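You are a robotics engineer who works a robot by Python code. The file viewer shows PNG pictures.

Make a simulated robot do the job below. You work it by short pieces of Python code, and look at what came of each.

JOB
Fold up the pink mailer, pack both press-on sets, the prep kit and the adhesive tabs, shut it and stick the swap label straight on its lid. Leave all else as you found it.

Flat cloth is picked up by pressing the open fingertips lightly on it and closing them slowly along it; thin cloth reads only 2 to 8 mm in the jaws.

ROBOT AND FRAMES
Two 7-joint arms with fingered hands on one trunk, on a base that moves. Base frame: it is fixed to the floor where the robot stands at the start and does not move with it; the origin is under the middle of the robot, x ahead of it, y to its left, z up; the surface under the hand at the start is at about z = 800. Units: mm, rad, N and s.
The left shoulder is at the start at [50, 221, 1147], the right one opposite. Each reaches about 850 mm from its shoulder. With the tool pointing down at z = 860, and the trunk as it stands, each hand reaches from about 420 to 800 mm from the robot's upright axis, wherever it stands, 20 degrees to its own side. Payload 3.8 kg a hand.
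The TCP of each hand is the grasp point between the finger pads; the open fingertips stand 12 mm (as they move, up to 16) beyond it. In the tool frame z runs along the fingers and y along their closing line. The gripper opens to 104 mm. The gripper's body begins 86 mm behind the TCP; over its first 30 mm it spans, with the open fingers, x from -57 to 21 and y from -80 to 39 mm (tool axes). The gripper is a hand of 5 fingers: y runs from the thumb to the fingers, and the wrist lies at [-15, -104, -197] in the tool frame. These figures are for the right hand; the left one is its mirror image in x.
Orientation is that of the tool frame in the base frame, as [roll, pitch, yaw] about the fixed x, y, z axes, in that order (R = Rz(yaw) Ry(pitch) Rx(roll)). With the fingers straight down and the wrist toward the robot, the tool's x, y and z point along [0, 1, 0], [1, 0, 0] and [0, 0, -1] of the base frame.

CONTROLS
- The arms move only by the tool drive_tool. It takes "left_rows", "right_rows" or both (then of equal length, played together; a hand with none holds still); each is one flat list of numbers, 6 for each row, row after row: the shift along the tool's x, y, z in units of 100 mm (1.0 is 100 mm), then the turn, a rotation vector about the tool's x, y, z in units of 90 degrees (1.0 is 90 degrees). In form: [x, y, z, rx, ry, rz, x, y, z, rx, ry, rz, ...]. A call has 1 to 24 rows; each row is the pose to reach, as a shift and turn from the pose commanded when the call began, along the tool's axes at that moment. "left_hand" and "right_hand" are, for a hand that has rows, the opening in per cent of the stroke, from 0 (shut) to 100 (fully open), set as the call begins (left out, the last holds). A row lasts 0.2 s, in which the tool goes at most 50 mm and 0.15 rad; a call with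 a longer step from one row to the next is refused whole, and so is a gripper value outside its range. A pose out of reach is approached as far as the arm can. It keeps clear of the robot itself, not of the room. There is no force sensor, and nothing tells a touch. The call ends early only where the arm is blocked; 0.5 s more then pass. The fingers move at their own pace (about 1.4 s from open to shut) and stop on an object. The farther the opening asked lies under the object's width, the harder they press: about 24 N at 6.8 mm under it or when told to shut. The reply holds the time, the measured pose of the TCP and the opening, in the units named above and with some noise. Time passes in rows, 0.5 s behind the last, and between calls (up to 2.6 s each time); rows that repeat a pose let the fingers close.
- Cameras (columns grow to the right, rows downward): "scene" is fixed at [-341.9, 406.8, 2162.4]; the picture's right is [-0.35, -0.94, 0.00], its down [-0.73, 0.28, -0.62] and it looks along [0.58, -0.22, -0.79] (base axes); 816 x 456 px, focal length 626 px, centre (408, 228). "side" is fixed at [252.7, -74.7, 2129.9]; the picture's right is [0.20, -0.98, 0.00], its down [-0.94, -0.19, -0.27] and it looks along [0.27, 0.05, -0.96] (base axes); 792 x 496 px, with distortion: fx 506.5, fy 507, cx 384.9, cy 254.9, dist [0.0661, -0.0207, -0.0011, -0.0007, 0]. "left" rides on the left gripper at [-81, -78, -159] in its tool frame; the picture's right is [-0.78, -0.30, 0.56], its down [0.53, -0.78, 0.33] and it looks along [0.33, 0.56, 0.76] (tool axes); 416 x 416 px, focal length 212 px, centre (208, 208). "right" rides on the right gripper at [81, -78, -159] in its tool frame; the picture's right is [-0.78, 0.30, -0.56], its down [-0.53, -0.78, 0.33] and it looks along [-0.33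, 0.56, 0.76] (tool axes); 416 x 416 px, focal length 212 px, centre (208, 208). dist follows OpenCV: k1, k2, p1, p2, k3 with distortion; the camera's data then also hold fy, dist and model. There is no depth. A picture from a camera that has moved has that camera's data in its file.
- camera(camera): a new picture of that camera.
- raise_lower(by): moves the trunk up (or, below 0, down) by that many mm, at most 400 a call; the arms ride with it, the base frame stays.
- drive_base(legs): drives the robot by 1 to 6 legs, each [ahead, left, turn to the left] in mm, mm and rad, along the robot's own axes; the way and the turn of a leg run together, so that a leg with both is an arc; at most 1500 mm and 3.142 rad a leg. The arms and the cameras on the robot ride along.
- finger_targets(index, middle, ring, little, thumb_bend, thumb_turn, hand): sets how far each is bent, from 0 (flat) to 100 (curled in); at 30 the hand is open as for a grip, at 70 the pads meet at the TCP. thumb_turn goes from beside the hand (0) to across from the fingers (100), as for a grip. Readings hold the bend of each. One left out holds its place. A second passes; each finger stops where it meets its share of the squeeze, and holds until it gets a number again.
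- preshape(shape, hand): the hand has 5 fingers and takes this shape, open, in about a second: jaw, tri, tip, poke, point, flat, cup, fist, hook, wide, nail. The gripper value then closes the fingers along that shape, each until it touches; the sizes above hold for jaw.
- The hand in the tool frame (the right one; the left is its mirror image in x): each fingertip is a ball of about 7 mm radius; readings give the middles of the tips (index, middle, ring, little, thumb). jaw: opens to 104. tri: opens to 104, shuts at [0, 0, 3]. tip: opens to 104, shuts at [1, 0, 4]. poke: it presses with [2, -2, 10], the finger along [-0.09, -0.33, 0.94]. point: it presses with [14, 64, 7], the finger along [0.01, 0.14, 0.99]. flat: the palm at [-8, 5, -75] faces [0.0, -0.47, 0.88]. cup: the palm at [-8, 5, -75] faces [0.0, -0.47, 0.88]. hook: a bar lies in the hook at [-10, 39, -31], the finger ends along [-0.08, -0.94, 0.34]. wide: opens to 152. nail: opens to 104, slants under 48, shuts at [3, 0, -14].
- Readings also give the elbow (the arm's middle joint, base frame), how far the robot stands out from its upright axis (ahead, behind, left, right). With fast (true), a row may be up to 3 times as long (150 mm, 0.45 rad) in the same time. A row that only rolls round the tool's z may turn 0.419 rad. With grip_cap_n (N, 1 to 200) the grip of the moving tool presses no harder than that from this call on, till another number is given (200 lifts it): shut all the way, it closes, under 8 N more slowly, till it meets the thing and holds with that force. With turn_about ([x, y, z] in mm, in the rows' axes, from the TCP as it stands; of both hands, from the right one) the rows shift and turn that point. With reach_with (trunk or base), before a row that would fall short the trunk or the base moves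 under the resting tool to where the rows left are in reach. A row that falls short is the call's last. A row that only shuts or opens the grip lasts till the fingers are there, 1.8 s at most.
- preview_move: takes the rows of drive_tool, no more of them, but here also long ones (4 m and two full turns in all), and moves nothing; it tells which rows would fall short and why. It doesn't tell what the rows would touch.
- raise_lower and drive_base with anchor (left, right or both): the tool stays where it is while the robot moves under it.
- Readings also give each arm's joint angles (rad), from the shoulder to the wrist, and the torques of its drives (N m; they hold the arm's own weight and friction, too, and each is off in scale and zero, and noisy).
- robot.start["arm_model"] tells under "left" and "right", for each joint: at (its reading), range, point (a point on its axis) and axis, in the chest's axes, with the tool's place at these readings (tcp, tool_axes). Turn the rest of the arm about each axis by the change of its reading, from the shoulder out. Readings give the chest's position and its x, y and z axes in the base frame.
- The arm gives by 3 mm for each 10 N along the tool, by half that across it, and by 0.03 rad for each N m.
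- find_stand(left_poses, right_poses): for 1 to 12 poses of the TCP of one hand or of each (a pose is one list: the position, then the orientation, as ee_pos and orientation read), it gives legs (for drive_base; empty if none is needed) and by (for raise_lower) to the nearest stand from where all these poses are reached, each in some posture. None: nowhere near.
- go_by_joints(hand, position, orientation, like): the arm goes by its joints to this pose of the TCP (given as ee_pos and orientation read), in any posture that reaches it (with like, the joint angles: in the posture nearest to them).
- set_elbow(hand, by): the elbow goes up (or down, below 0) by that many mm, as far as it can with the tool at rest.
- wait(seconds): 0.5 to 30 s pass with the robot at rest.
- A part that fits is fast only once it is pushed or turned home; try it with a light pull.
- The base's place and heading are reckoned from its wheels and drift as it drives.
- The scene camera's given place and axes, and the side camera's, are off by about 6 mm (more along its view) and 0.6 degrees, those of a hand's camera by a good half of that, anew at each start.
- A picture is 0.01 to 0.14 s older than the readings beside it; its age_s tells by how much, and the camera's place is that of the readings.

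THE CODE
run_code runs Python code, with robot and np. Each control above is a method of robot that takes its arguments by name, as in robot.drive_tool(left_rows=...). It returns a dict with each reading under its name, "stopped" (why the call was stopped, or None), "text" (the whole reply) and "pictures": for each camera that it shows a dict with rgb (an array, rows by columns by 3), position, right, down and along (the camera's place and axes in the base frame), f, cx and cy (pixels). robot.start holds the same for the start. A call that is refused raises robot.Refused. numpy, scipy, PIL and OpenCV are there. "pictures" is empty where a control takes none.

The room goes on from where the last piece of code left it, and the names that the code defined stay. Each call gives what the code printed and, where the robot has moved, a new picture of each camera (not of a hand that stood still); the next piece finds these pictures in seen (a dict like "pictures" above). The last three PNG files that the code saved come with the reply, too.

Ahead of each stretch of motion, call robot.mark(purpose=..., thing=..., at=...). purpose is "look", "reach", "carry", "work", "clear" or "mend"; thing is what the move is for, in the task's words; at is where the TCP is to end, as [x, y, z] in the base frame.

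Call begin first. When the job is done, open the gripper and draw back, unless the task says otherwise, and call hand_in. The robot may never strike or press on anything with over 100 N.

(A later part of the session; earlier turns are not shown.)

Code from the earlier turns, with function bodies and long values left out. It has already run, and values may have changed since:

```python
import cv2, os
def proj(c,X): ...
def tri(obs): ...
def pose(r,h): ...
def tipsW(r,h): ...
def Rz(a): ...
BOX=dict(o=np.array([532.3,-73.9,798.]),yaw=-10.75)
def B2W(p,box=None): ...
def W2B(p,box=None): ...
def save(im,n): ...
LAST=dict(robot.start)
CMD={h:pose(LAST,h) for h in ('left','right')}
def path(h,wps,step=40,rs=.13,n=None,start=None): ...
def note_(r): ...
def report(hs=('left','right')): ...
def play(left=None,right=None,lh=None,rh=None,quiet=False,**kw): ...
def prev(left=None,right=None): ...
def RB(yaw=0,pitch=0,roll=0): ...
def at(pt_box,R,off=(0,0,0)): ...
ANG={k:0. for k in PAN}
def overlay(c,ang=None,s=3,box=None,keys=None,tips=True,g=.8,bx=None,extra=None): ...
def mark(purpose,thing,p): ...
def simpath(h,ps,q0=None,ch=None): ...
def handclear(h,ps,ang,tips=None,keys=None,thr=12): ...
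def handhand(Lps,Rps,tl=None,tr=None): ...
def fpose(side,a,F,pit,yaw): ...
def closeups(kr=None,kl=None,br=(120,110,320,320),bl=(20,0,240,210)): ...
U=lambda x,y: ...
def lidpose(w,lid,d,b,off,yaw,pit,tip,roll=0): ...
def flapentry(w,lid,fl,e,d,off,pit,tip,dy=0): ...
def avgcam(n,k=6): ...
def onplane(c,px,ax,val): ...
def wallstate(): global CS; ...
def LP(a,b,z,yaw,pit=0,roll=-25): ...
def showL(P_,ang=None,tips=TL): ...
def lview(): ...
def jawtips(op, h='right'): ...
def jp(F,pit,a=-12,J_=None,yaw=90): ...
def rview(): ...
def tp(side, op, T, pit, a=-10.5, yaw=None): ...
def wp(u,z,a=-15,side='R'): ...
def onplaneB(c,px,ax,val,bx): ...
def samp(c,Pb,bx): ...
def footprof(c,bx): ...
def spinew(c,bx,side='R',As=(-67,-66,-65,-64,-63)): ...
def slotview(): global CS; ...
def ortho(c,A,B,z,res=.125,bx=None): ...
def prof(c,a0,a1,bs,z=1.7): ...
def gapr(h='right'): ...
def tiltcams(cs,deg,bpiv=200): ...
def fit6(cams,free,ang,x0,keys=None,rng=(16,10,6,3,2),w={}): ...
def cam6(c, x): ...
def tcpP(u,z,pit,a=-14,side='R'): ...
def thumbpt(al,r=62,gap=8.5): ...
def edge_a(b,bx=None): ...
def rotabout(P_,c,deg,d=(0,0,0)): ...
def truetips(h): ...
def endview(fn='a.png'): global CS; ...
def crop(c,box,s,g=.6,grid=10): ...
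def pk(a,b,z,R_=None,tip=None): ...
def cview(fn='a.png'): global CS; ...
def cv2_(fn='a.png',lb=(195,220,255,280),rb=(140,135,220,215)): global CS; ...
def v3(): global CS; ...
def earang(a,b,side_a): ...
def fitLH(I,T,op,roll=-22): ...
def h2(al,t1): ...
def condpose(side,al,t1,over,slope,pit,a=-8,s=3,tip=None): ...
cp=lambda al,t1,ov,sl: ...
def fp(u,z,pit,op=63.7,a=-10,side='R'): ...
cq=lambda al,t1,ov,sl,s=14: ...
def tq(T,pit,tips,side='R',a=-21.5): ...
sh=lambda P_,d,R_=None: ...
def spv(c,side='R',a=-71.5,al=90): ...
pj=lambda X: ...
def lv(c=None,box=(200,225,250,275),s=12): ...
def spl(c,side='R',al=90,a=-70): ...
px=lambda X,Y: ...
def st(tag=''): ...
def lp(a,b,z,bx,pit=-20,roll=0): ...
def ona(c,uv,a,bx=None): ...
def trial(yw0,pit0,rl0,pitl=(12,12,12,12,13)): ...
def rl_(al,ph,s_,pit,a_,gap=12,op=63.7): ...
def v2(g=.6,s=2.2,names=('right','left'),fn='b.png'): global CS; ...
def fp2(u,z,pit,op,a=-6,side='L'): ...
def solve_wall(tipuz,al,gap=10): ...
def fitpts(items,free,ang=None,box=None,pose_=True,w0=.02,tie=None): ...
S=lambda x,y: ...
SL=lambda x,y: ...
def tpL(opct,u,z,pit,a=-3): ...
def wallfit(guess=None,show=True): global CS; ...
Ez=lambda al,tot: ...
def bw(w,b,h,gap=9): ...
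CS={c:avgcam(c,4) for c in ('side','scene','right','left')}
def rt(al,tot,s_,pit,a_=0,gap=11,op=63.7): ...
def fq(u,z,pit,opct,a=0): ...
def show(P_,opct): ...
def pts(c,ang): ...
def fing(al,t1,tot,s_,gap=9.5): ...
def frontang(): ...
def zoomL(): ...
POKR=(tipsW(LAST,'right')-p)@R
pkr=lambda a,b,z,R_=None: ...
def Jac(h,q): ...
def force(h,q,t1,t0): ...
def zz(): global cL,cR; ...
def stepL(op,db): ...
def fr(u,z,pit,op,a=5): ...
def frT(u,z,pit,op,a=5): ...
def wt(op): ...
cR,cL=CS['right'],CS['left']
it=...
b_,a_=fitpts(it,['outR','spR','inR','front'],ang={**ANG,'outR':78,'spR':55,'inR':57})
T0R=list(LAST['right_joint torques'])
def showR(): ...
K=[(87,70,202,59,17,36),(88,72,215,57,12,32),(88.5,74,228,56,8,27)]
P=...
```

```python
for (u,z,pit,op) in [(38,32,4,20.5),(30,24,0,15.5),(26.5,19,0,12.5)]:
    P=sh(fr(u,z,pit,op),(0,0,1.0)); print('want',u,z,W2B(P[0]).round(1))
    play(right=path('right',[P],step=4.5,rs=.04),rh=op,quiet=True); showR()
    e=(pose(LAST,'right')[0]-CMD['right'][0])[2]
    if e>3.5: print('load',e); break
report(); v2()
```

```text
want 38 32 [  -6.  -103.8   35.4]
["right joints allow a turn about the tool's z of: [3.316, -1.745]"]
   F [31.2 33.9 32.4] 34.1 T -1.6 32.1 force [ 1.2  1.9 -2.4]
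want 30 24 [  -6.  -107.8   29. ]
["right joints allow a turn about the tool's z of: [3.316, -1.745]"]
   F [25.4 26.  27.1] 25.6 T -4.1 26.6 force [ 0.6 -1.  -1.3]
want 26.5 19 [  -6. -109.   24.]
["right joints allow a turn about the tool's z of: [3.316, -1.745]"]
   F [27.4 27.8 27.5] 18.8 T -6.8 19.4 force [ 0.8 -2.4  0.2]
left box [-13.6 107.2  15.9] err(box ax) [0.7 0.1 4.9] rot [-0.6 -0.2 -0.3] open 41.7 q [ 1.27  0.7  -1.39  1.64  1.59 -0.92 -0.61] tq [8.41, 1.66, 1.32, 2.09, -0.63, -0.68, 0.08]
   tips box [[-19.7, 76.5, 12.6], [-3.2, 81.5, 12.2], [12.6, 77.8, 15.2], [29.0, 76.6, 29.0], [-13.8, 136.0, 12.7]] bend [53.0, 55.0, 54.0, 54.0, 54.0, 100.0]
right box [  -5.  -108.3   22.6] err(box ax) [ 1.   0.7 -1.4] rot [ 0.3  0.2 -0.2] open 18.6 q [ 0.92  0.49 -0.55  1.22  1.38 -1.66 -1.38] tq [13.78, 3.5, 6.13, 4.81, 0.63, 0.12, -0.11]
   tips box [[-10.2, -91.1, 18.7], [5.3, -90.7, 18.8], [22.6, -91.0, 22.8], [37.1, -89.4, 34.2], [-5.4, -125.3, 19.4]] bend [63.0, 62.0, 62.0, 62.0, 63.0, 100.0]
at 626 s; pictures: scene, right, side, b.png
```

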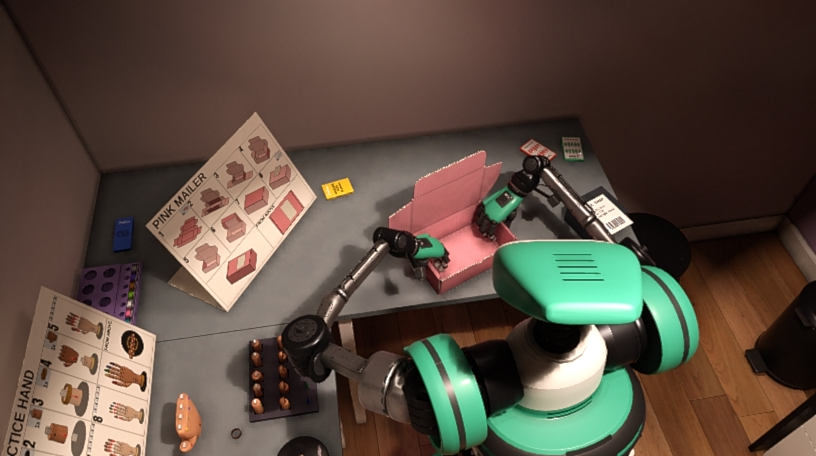

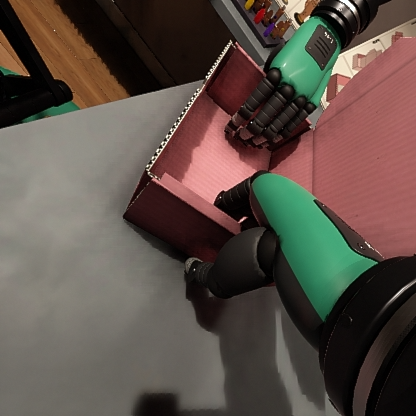

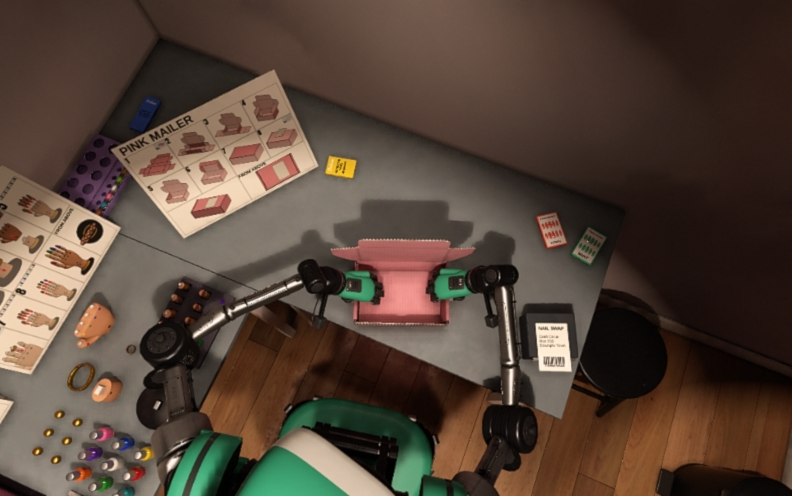

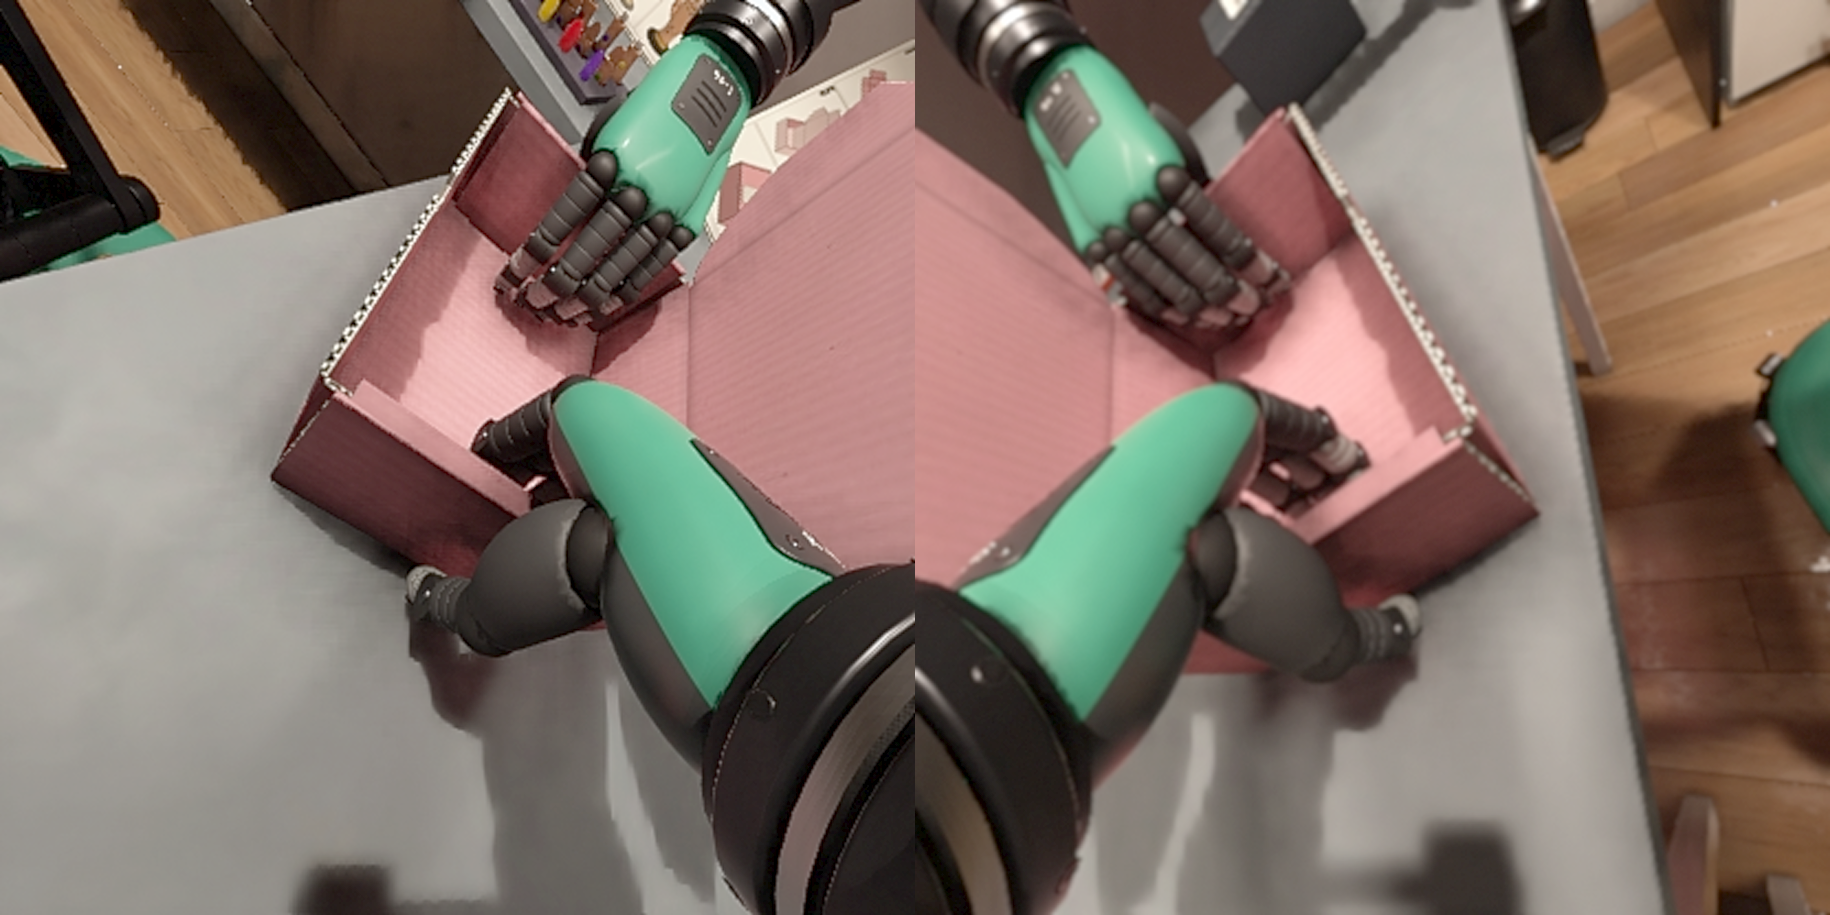

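```python
cR,cL=CS['right'],CS['left']
it=[(cR,'outR',(-75.5,-192),S(338,395)),(cR,'outR',(-75.5,-118.5),S(273,479)),(cR,'front',(-147.5,-115.5),S(325,376)),(cR,'front',(-147.5,115.5),S(509,90)),
    (cL,'outL',(-75.5,118.5),SL(1538,514)),(cL,'outL',(-75.5,192),SL(1464,440)),(cL,'front',(-147.5,115.5),SL(1472,421)),(cL,'front',(-147.5,-115.5),SL(1293,106))]
b_,a_=fitpts(it,['outR','front'],ang={**ANG,'outR':90,'spR':78,'inR':93})
BOX.update(b_); ANG.update(a_); print(W2B(tipsW(LAST,'right')).round(1),W2B(tipsW(LAST,'left')).round(1))
POKL=POKR*np.array([-1,1,1]); pkl=lambda a,b,z,R_: at((a,b,z),R_,POKL[0])
p,R=pose(LAST,'right'); TRr=(tipsW(LAST,'right')-p)@R; PRn=sh((p,R),(0,0,0))
for yaw in (-5,-15,-25,-35):
    R_=RB(yaw,14); P=pkl(-62,-116,85,R_)
    q=simpath('left',path('left',[sh(CMD['left'],(0,0,110)),(B2W([-45,30,165]),RB(-45,15)),sh(P,(0,0,20)),P],step=15,rs=.06))
    print(yaw,handhand([P,sh(P,(0,0,18))],[PRn],POKL,TRr),handclear('left',P,ANG,POKL,thr=10),np.round(q[-1][0],2),round(q[-1][1],1),q[-1][3][3].round(0))
```

```text
[524.3 -59.8 798. ] 10.04 {'outR': 89.9, 'front': 84.7} res [ 0.5  0.3 -0.6 -0.3  0.5  0.5  2.2  2.1  2.8  0.1 -2.1 -0.5  1.3 -0.2
  0.6 -1.9]
[[  -9.5  -97.4   18.7]
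 [   6.   -97.    18.8]
 [  23.3  -97.2   22.8]
 [  37.7  -95.6   34.2]
 [  -4.6 -131.6   19.4]] [[-19.6  70.2  12.6]
 [ -3.2  75.2  12.2]
 [ 12.7  71.6  15.2]
 [ 29.1  70.4  29. ]
 [-13.9 129.7  12.7]]
-5 19 {'feR': (3.5, 18), 'outR': (2.0, 18), 'spR': (0.9, 18), 'inR': (1.1, 18)} [ 1.31 -0.15 -1.52  1.48  0.28 -1.71  1.59] 0.0 [ 313.  148. 1039.]
-15 20 {'feR': (3.5, 18), 'outR': (2.0, 18), 'spR': (0.9, 18), 'inR': (1.1, 18)} [ 1.32 -0.06 -1.52  1.58  0.29 -1.58  1.48] 0.0 [ 318.  174. 1039.]
-25 21 {'feR': (3.5, 18), 'outR': (2.0, 18), 'spR': (0.9, 18), 'inR': (1.1, 18)} [ 1.32  0.03 -1.51  1.65  0.32 -1.44  1.37] 0.0 [ 322.  200. 1039.]
-35 18 {'feR': (3.5, 18), 'outR': (2.0, 18), 'spR': (0.9, 18), 'inR': (1.1, 18)} [ 1.32  0.11 -1.5   1.7   0.37 -1.28  1.23] 0.0 [ 323.  223. 1039.]
at 626 s; pictures: none, as the robot has not moved
```

```python
RQL=RB(-20,14)
PHL=(B2W([-48,35,160]),RB(-52,14))
PL1=path('left',[sh(CMD['left'],(0,1.5,14)),sh(CMD['left'],(0,1.5,60)),sh(CMD['left'],(-6,-5,112),RB(-84,4)),PHL],step=36,rs=.14)
p,R=pose(LAST,'left'); TLl=(tipsW(LAST,'left')-p)@R
for P in PL1: print(W2B(P[0]).round(0),handclear('left',P,ANG,TLl,thr=8))
print('open',handclear('left',PHL,ANG,wt(75)*np.array([-1,1,1]),thr=25),handhand([PHL],[PRn],wt(75)*np.array([-1,1,1]),TRr))
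PL2=path('left',[pkl(-64,-60,128,RB(-30,14)),pkl(-63,-106,110,RQL),pkl(-62,-112.5,99,RQL)],start=PHL,step=36)
t=prev(left=PL1+PL2+[pkl(-62,-112.5,66,RQL)])
if 'every row is in reach' in t:
    mark('reach','spine of the right wall',PL2[-1])
    play(left=PL1,right=path('right',[sh(CMD['right'],(0,4,-1))],n=2))
    r=note_(robot.preshape(shape='poke',hand='left')); p,R=pose(LAST,'left'); print(((tipsW(LAST,'left')-p)@R).round(1))
    play(left=PL2); p,R=pose(LAST,'left'); POKL=(tipsW(LAST,'left')-p)@R; print(POKL.round(1)); report(['right'])
    T0L=list(LAST['left_joint torques']); v2()
```

```text
[-14. 102.  44.] {'feL': (4.3, 39), 'outL': (4.0, 39), 'spL': (7.4, 40)}
[-15. 102.  77.] {'feL': (5.8, 38), 'outL': (3.5, 38), 'spL': (3.6, 38)}
[-19.  98. 109.] {}
[-24.  88. 128.] {}
[-30.  75. 136.] {}
[-36.  62. 144.] {}
[-42.  48. 152.] {}
[-48.  35. 160.] {}
open {} 79
every row is in reach
["left joints allow a turn about the tool's z of: [3.491, -2.269]", "right joints allow a turn about the tool's z of: [2.618, -1.745]"]
left box [-49.8  36.  158.6] err(box ax) [-1.8  1.  -1.4] rot [ 0.2 -0.1 -0.4] open 41.9 q [ 1.39  0.72 -1.34  2.14  0.8  -1.02  0.76] tq [11.57, 1.05, 5.49, 2.55, -0.66, 0.42, 0.33]
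   tips box [[-36.9, 10.4, 160.6], [-23.3, 20.3, 161.9], [-11.5, 29.5, 164.7], [0.2, 41.1, 178.5], [-66.8, 57.3, 148.8]] bend [54.0, 54.0, 54.0, 54.0, 54.0, 100.0]
right box [  -6.  -112.2   21.2] err(box ax) [-0.7 -0.9 -1.8] rot [ 0.3  0.2 -0.2] open 13.3 q [ 0.92  0.49 -0.55  1.23  1.38 -1.66 -1.37] tq [13.78, 2.67, 6.43, 4.66, 0.85, 0.14, -0.06]
   tips box [[-11.7, -98.4, 17.2], [4.7, -98.3, 17.0], [20.9, -99.5, 20.0], [36.3, -101.1, 32.4], [-5.7, -126.7, 17.7]] bend [65.0, 65.0, 66.0, 69.0, 65.0, 100.0]
[[ -2.    6.9   4.5]
 [  9.2  -4.4 -42.1]
 [ 24.6  -8.4 -49.6]
 [ 38.7  -7.6 -56.3]
 [-11.1   0.3 -38.7]]
["left joints allow a turn about the tool's z of: [2.793, -0.873]"]
left box [ -70.4 -107.   100.1] err(box ax) [-5.3  2.  -1.6] rot [ 0.2  0.2 -0.5] open 0.0 q [ 1.33  0.   -1.49  1.67  0.32 -1.55  1.4 ] tq [12.3, -1.5, 4.41, 3.73, -1.0, 0.05, 0.33]
   tips box [[-71.1, -109.5, 96.3], [-81.2, -92.8, 145.0], [-80.8, -76.4, 152.4], [-77.7, -63.7, 157.4], [-84.0, -108.4, 139.4]] bend [71.0, 93.0, 95.0, 96.0, 100.0, 100.0]
[[ -2.6  -0.7   3.7]
 [  9.6  -4.  -47.2]
 [ 25.1  -7.5 -55.6]
 [ 38.1  -7.8 -60.8]
 [ -6.   -2.6 -41.1]]
right box [  -6.  -112.    21.3] err(box ax) [-0.7 -0.7 -1.7] rot [ 0.3  0.2 -0.2] open 12.6 q [ 0.92  0.49 -0.55  1.23  1.38 -1.66 -1.37] tq [13.65, 2.72, 6.19, 4.57, 0.88, 0.19, -0.1]
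   tips box [[-11.7, -98.2, 17.3], [4.7, -98.1, 17.1], [20.9, -99.3, 20.1], [36.4, -100.9, 32.5], [-5.7, -126.5, 17.8]] bend [65.0, 65.0, 66.0, 69.0, 66.0, 100.0]
at 632 s; pictures: scene, right, left, side, b.png
```

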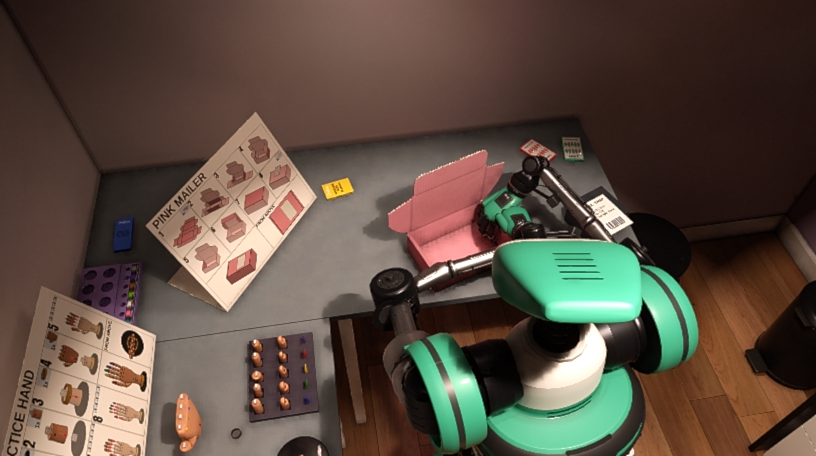

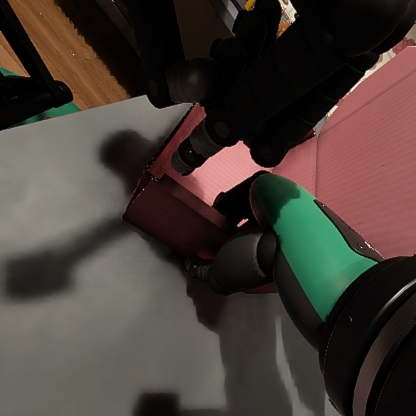

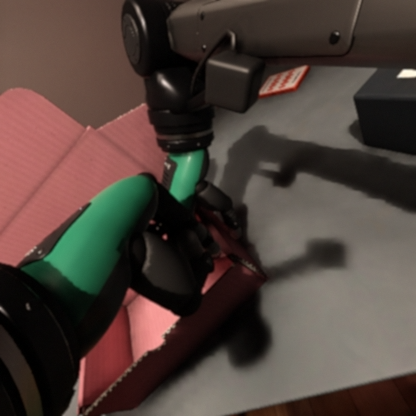

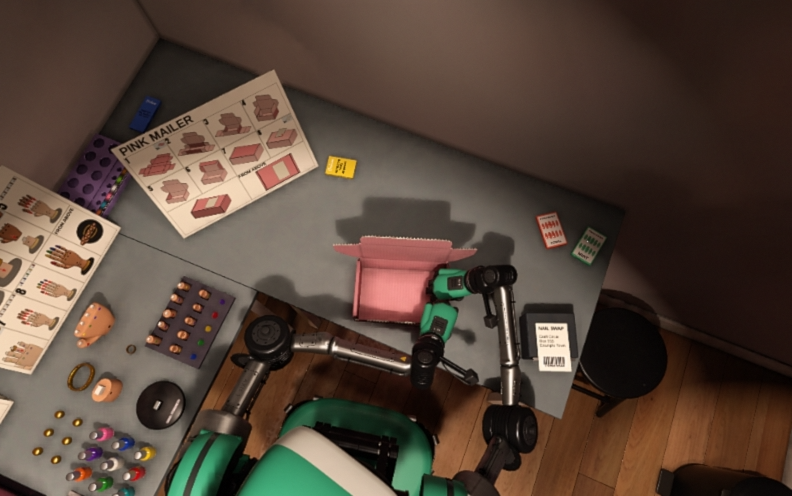

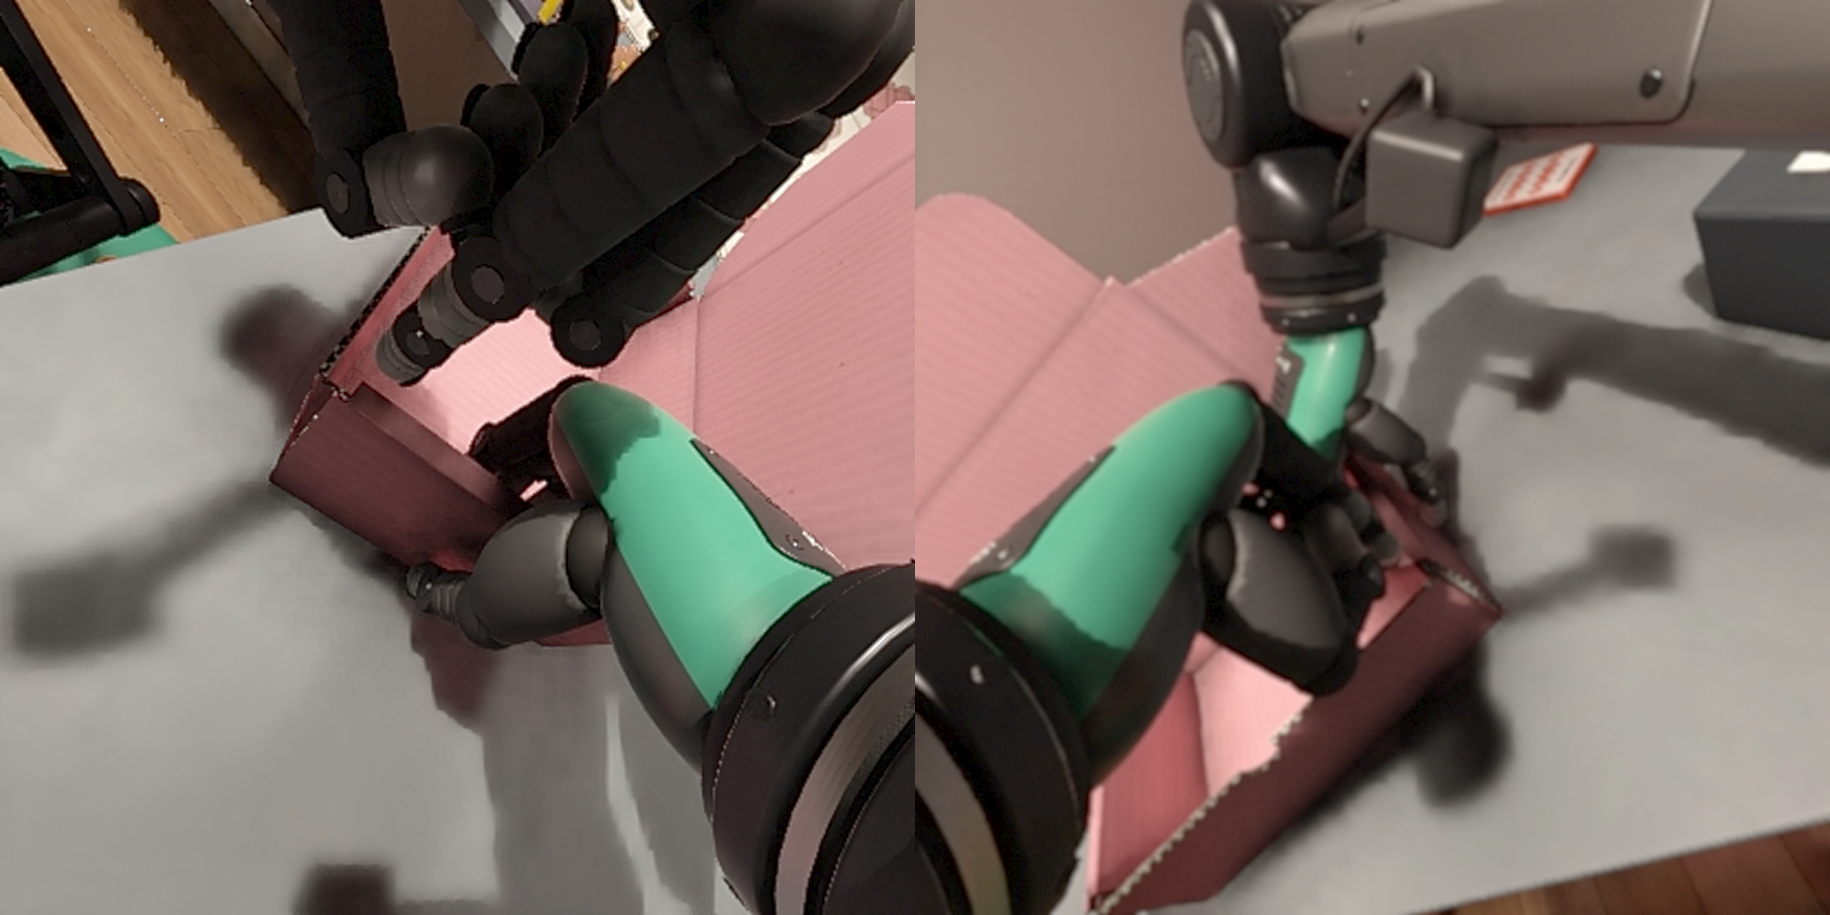

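```python
cR=avgcam('right',5); cL=avgcam('left',5)
save(np.hstack([crop(cR,(135,135,215,210),12,.45,10),crop(cL,(185,220,260,295),12,.45,10)]),'a.png')
tp_=tipsW(LAST,'left')[0]; print(proj(cR,tp_),proj(cL,tp_))
```

```text
[179.34418959 159.7379201 ] [214.18128954 247.75480163]
at 632 s; pictures: a.png
```

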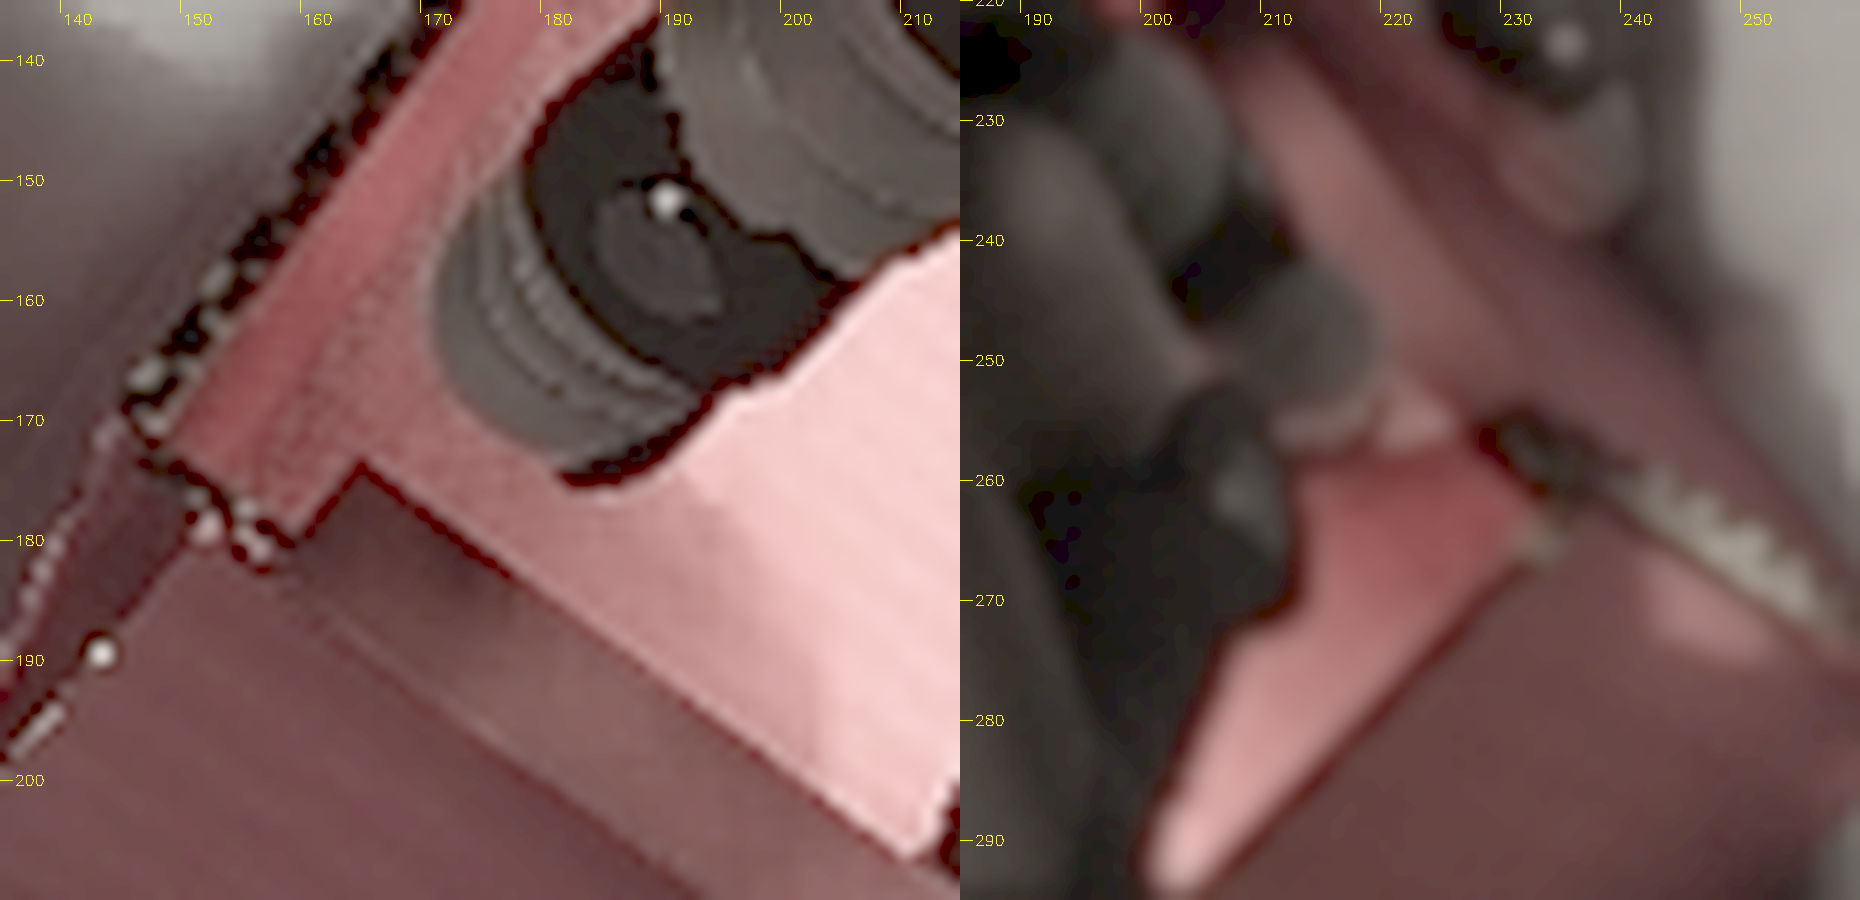

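```python
for n,a,b in [('tip',(182,161),(213.5,248)),('spine inner',(165,173.5),(224,255)),('spine outer',(159,180.5),(231,254.5)),('outer top',(152,179),(237,258)),('front top',(146.5,167),(234,266))]:
    X,e=tri([(cR,a),(cL,b)]); print(n,W2B(X).round(1),e)
print(W2B(tp_).round(1))
```

```text
tip [ -69.5 -108.4   95.4] [array([-0.4,  0.2]), array([-0.2, -0. ])]
spine inner [ -71.8 -109.4   80. ] [array([ 1.1, -0.5]), array([0.8, 0. ])]
spine outer [ -72.7 -113.4   75. ] [array([-0.,  0.]), array([-0.,  0.])]
outer top [ -77.  -114.2   71.6] [array([-1.7,  0.8]), array([-1.2,  0. ])]
front top [ -82.8 -108.6   72.9] [array([ 0.3, -0.1]), array([ 0.2, -0. ])]
[ -71.1 -109.5   96.3]
at 632 s; pictures: none, as the robot has not moved
```

```python
P0=sh(CMD['left'],(9.5,-1.8,-3)); P1=sh(P0,(0,0,-20))
print(handhand([sh(pose(LAST,'left'),(9.5,-1.8,-10))],[pose(LAST,'right')],POKL,TRr))
mark('work','spine of the right wall',P1)
play(left=path('left',[P0],n=2)+path('left',[P1],start=P0,step=5)); report(['right'])
def zzR():
    global cR,cL
    print(force('left',LAST['left_joint angles'],LAST['left_joint torques'],T0L)[0])
    cR=avgcam('right',4); cL=avgcam('left',4)
    save(np.hstack([crop(cR,(135,135,215,210),12,.45,10),crop(cL,(185,220,260,295),12,.45,10)]),'a.png')
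zzR()
```

```text
17
["left joints allow a turn about the tool's z of: [2.618, -1.047]"]
left box [ -58.3 -110.4   87.9] err(box ax) [-2.8  0.3  9.2] rot [-0.2 -0.7 -0.3] open 0.0 q [ 1.31 -0.   -1.5   1.61  0.28 -1.49  1.4 ] tq [3.88, 0.74, -1.79, 1.24, 2.28, -0.25, 0.09]
   tips box [[-58.9, -112.2, 84.5], [-69.8, -95.8, 132.5], [-69.6, -79.4, 139.7], [-66.6, -66.6, 144.6], [-72.5, -111.5, 127.0]] bend [71.0, 93.0, 95.0, 96.0, 100.0, 100.0]
right box [  -5.3 -112.6   22.4] err(box ax) [ 0.  -1.3 -0.6] rot [ 0.3  0.2 -0.2] open 15.3 q [ 0.92  0.49 -0.55  1.23  1.38 -1.66 -1.37] tq [13.81, 2.16, 6.02, 5.3, 1.13, -0.01, 0.0]
   tips box [[-11.4, -98.0, 19.1], [5.4, -98.7, 18.2], [22.4, -100.8, 21.6], [37.1, -101.6, 33.6], [-5.1, -128.8, 19.3]] bend [64.0, 65.0, 66.0, 69.0, 64.0, 100.0]
[ -1.5  -0.9 -18.8]
at 634 s; pictures: scene, left, side, a.png
```

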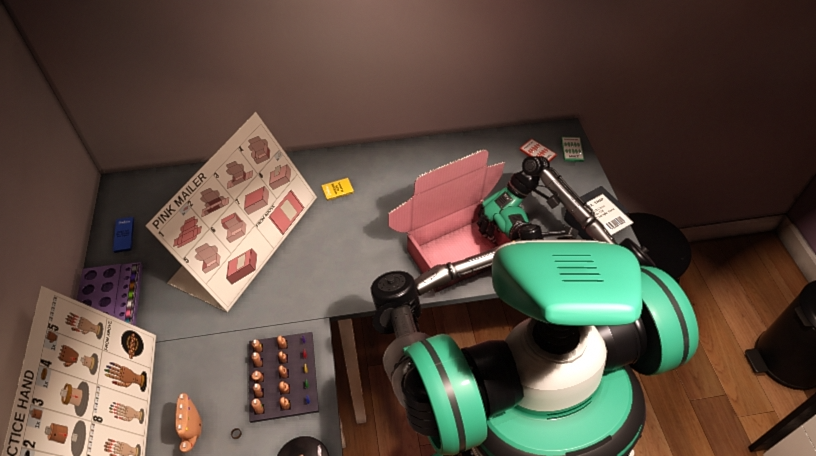

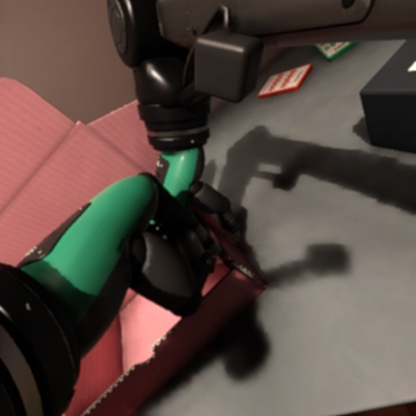

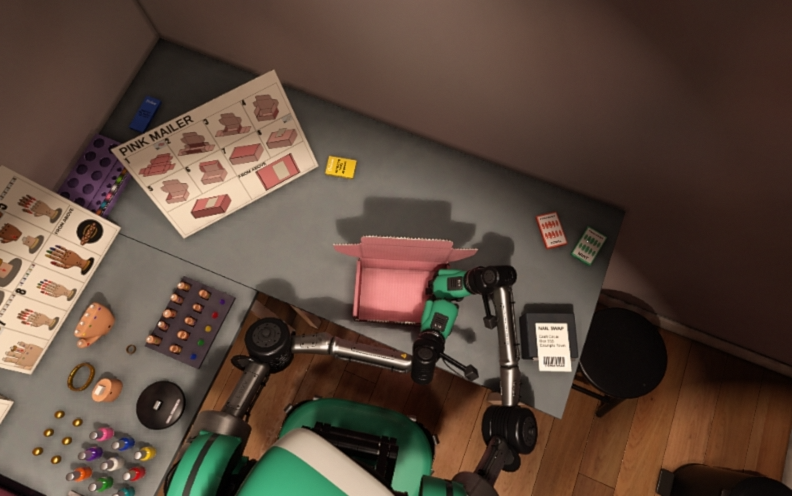

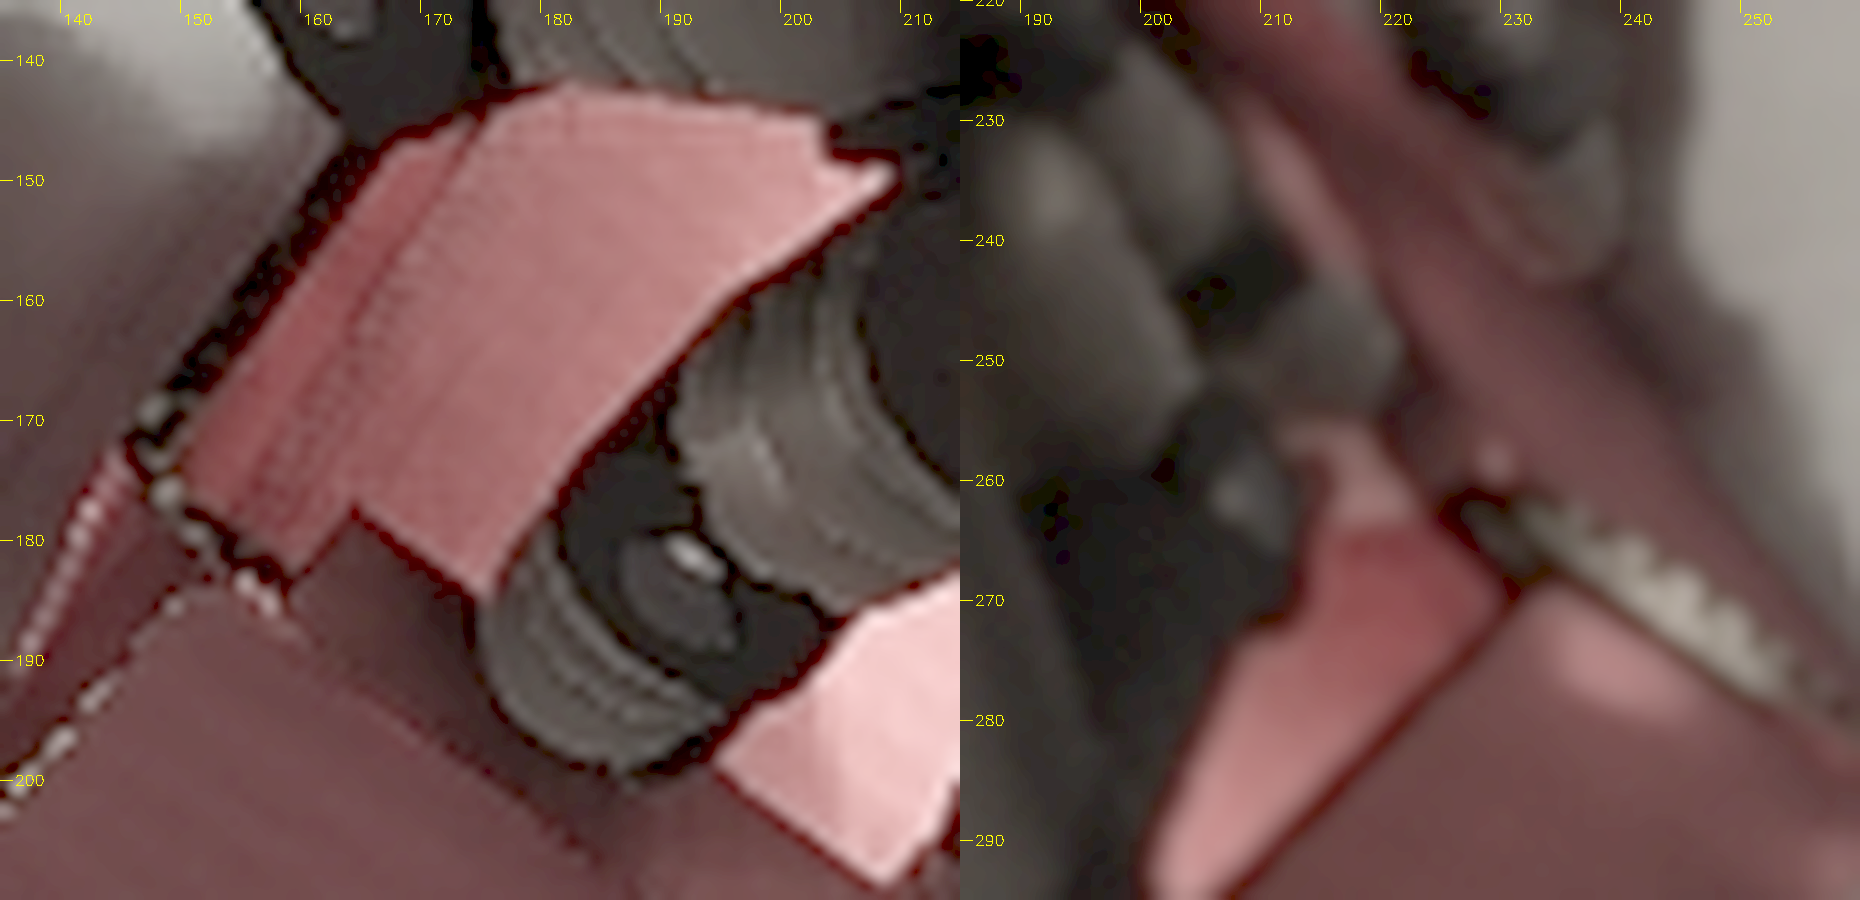

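```python
def stepR(op,db,dz=0):
    P=sh(CMD['right'],(0,db,dz)); play(right=[P]*2,rh=op,quiet=True)
    tl=W2B(tipsW(LAST,'right')); tr=W2B(tipsW(LAST,'left')[0])
    print(op,'open',LAST['right_opening'],'F',tl[:3,1].round(1),'T',tl[4,1].round(1),'| L tip',tr.round(1),'TCPz',W2B(pose(LAST,'left')[0])[2].round(1),force('left',LAST['left_joint angles'],LAST['left_joint torques'],T0L)[0])
    return abs(tl[:2,1].mean()-tl[4,1])
for op,db,dz in [(9.5,-1.5,-2),(7.2,-1.2,-1),(5,-.8,0)]:
    g=stepR(op,db,dz)
    if g<20.8: break
zzR()
```

```text
["right joints allow a turn about the tool's z of: [1.222, -1.745]"]
9.5 open 14.3 F [-98.3 -97.4 -97.8] T -128.8 | L tip [ -60.4 -113.1   86.3] TCPz 88.7 [  0.4   0.8 -20.1]
["right joints allow a turn about the tool's z of: [1.222, -1.745]"]
7.2 open 13.2 F [-101.5 -102.4 -102.8] T -128.3 | L tip [ -59.5 -113.7   85.6] TCPz 89.1 [  0.2   1.  -19.8]
["right joints allow a turn about the tool's z of: [1.222, -1.745]"]
5 open 9.5 F [-105.4 -105.  -106.6] T -125.9 | L tip [ -58.3 -114.2   85.9] TCPz 89.1 [ -1.7   0.  -19.6]
[ -1.7   0.  -19.6]
at 637 s; pictures: scene, right, side, a.png
```

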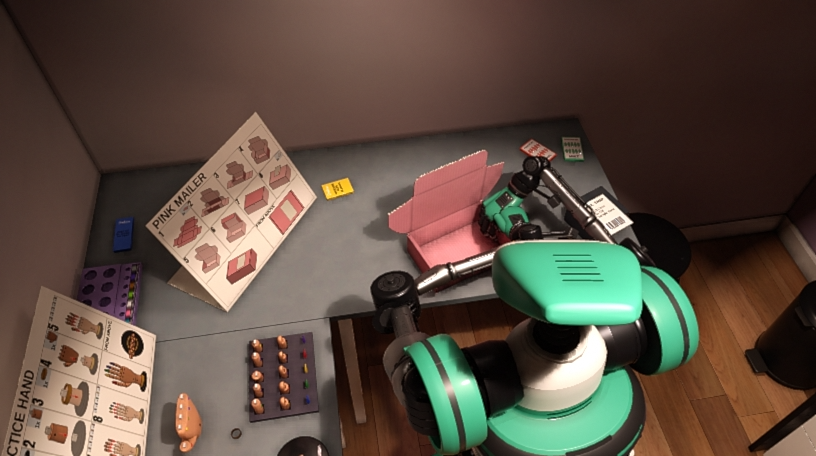

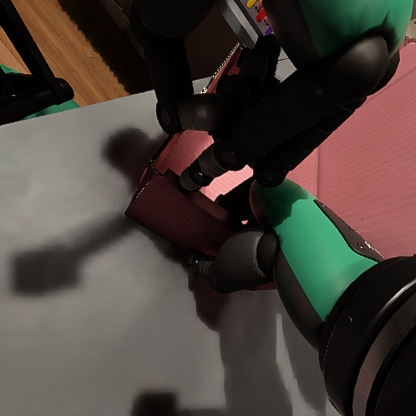

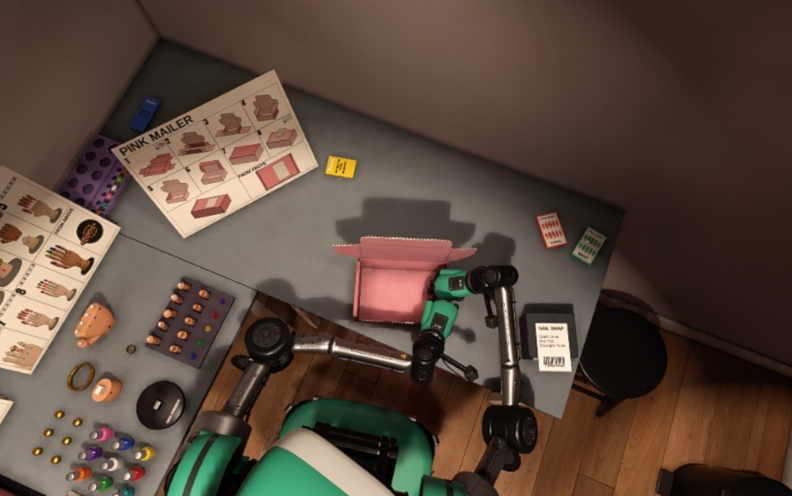

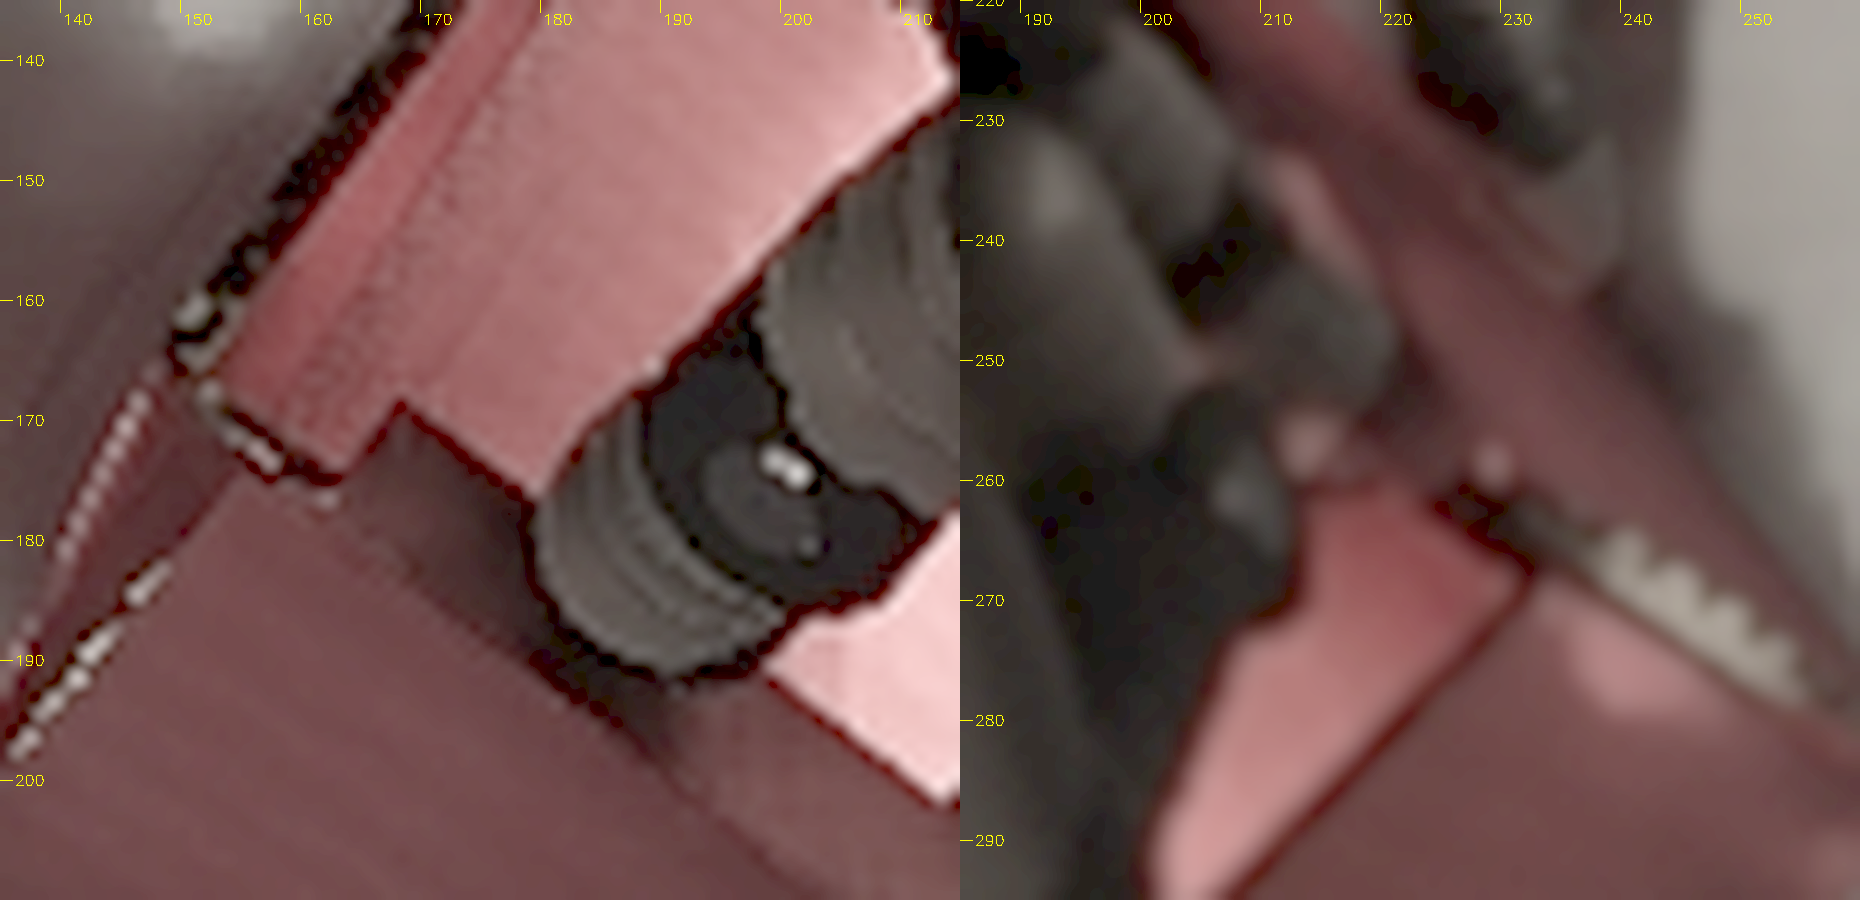

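```python
P2=sh(CMD['left'],(0,0,-8))
play(left=path('left',[P2],step=2.7)); zzR(); im1=cv2.imread('a.png')
play(right=[sh(CMD['right'],(0,1,0))]*4,rh=19); report(['left']); zzR(); im2=cv2.imread('a.png')
Pu=sh(P2,(0,0,19)); Pu2=sh(Pu,(0,0,16))
mark('clear','right wall of the mailer',Pu2)
play(left=path('left',[Pu],step=3.2)+path('left',[Pu2],start=Pu,step=16)); zzR(); im3=cv2.imread('a.png')
cv2.imwrite('a.png',cv2.resize(np.hstack([im1[:,:960],im2[:,:960],im3[:,:960]]),None,fx=.68,fy=.68,interpolation=cv2.INTER_AREA)); v2()
```

```text
["left joints allow a turn about the tool's z of: [2.618, -1.047]"]
left box [ -59.5 -111.8   89.1] err(box ax) [-3.9 -1.  18.4] rot [-0.5 -1.4 -0.4] open 0.0 q [ 1.32  0.   -1.52  1.62  0.28 -1.48  1.42] tq [-3.2, 1.79, -7.38, -0.88, 4.51, -0.56, 0.08]
   tips box [[-60.0, -114.5, 86.0], [-71.5, -96.8, 133.5], [-71.3, -80.3, 140.5], [-68.4, -67.5, 145.4], [-74.1, -112.5, 128.0]] bend [71.0, 93.0, 95.0, 96.0, 100.0, 100.0]
[ -1.6  -2.2 -34.2]
["right joints allow a turn about the tool's z of: [1.222, -1.745]"]
right box [  -4.2 -113.6   19. ] err(box ax) [ 1.1  0.2 -1. ] rot [0.1 0.  0. ] open 27.2 q [ 0.92  0.48 -0.55  1.2   1.37 -1.65 -1.39] tq [14.04, 2.28, 6.11, 5.08, 0.82, 0.12, -0.11]
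   tips box [[-10.2, -93.0, 14.9], [8.1, -91.2, 14.8], [23.6, -91.6, 18.5], [39.0, -89.5, 31.3], [-3.9, -135.8, 14.7]] bend [59.0, 59.0, 59.0, 59.0, 61.0, 100.0]
left box [ -59.9 -112.    89.4] err(box ax) [-4.4 -1.2 18.7] rot [-0.6 -1.3 -0.6] open 0.0 q [ 1.32  0.   -1.52  1.62  0.28 -1.48  1.42] tq [-3.19, 1.97, -7.1, -1.6, 4.38, -1.03, -0.12]
   tips box [[-59.1, -114.5, 87.4], [-71.8, -96.9, 133.8], [-71.5, -80.4, 140.8], [-68.5, -67.6, 145.7], [-74.5, -112.6, 128.4]] bend [71.0, 93.0, 95.0, 96.0, 100.0, 100.0]
[ -0.9  -0.4 -33.8]
["left joints allow a turn about the tool's z of: [2.618, -1.047]"]
left box [ -59.9 -109.9  102.7] err(box ax) [-4.4  0.8 -3. ] rot [ 0.3  0.3 -0.5] open 0.0 q [ 1.34 -0.   -1.48  1.63  0.33 -1.52  1.38] tq [14.0, -2.21, 4.66, 3.72, -1.02, -0.08, 0.36]
   tips box [[-66.1, -110.7, 101.0], [-70.7, -95.9, 147.7], [-70.4, -79.5, 155.1], [-67.3, -66.8, 160.1], [-74.6, -110.5, 140.9]] bend [73.0, 93.0, 95.0, 96.0, 100.0, 100.0]
[-0.4  0.8  1.7]
at 643 s; pictures: scene, right, left, side, a.png, b.png
```

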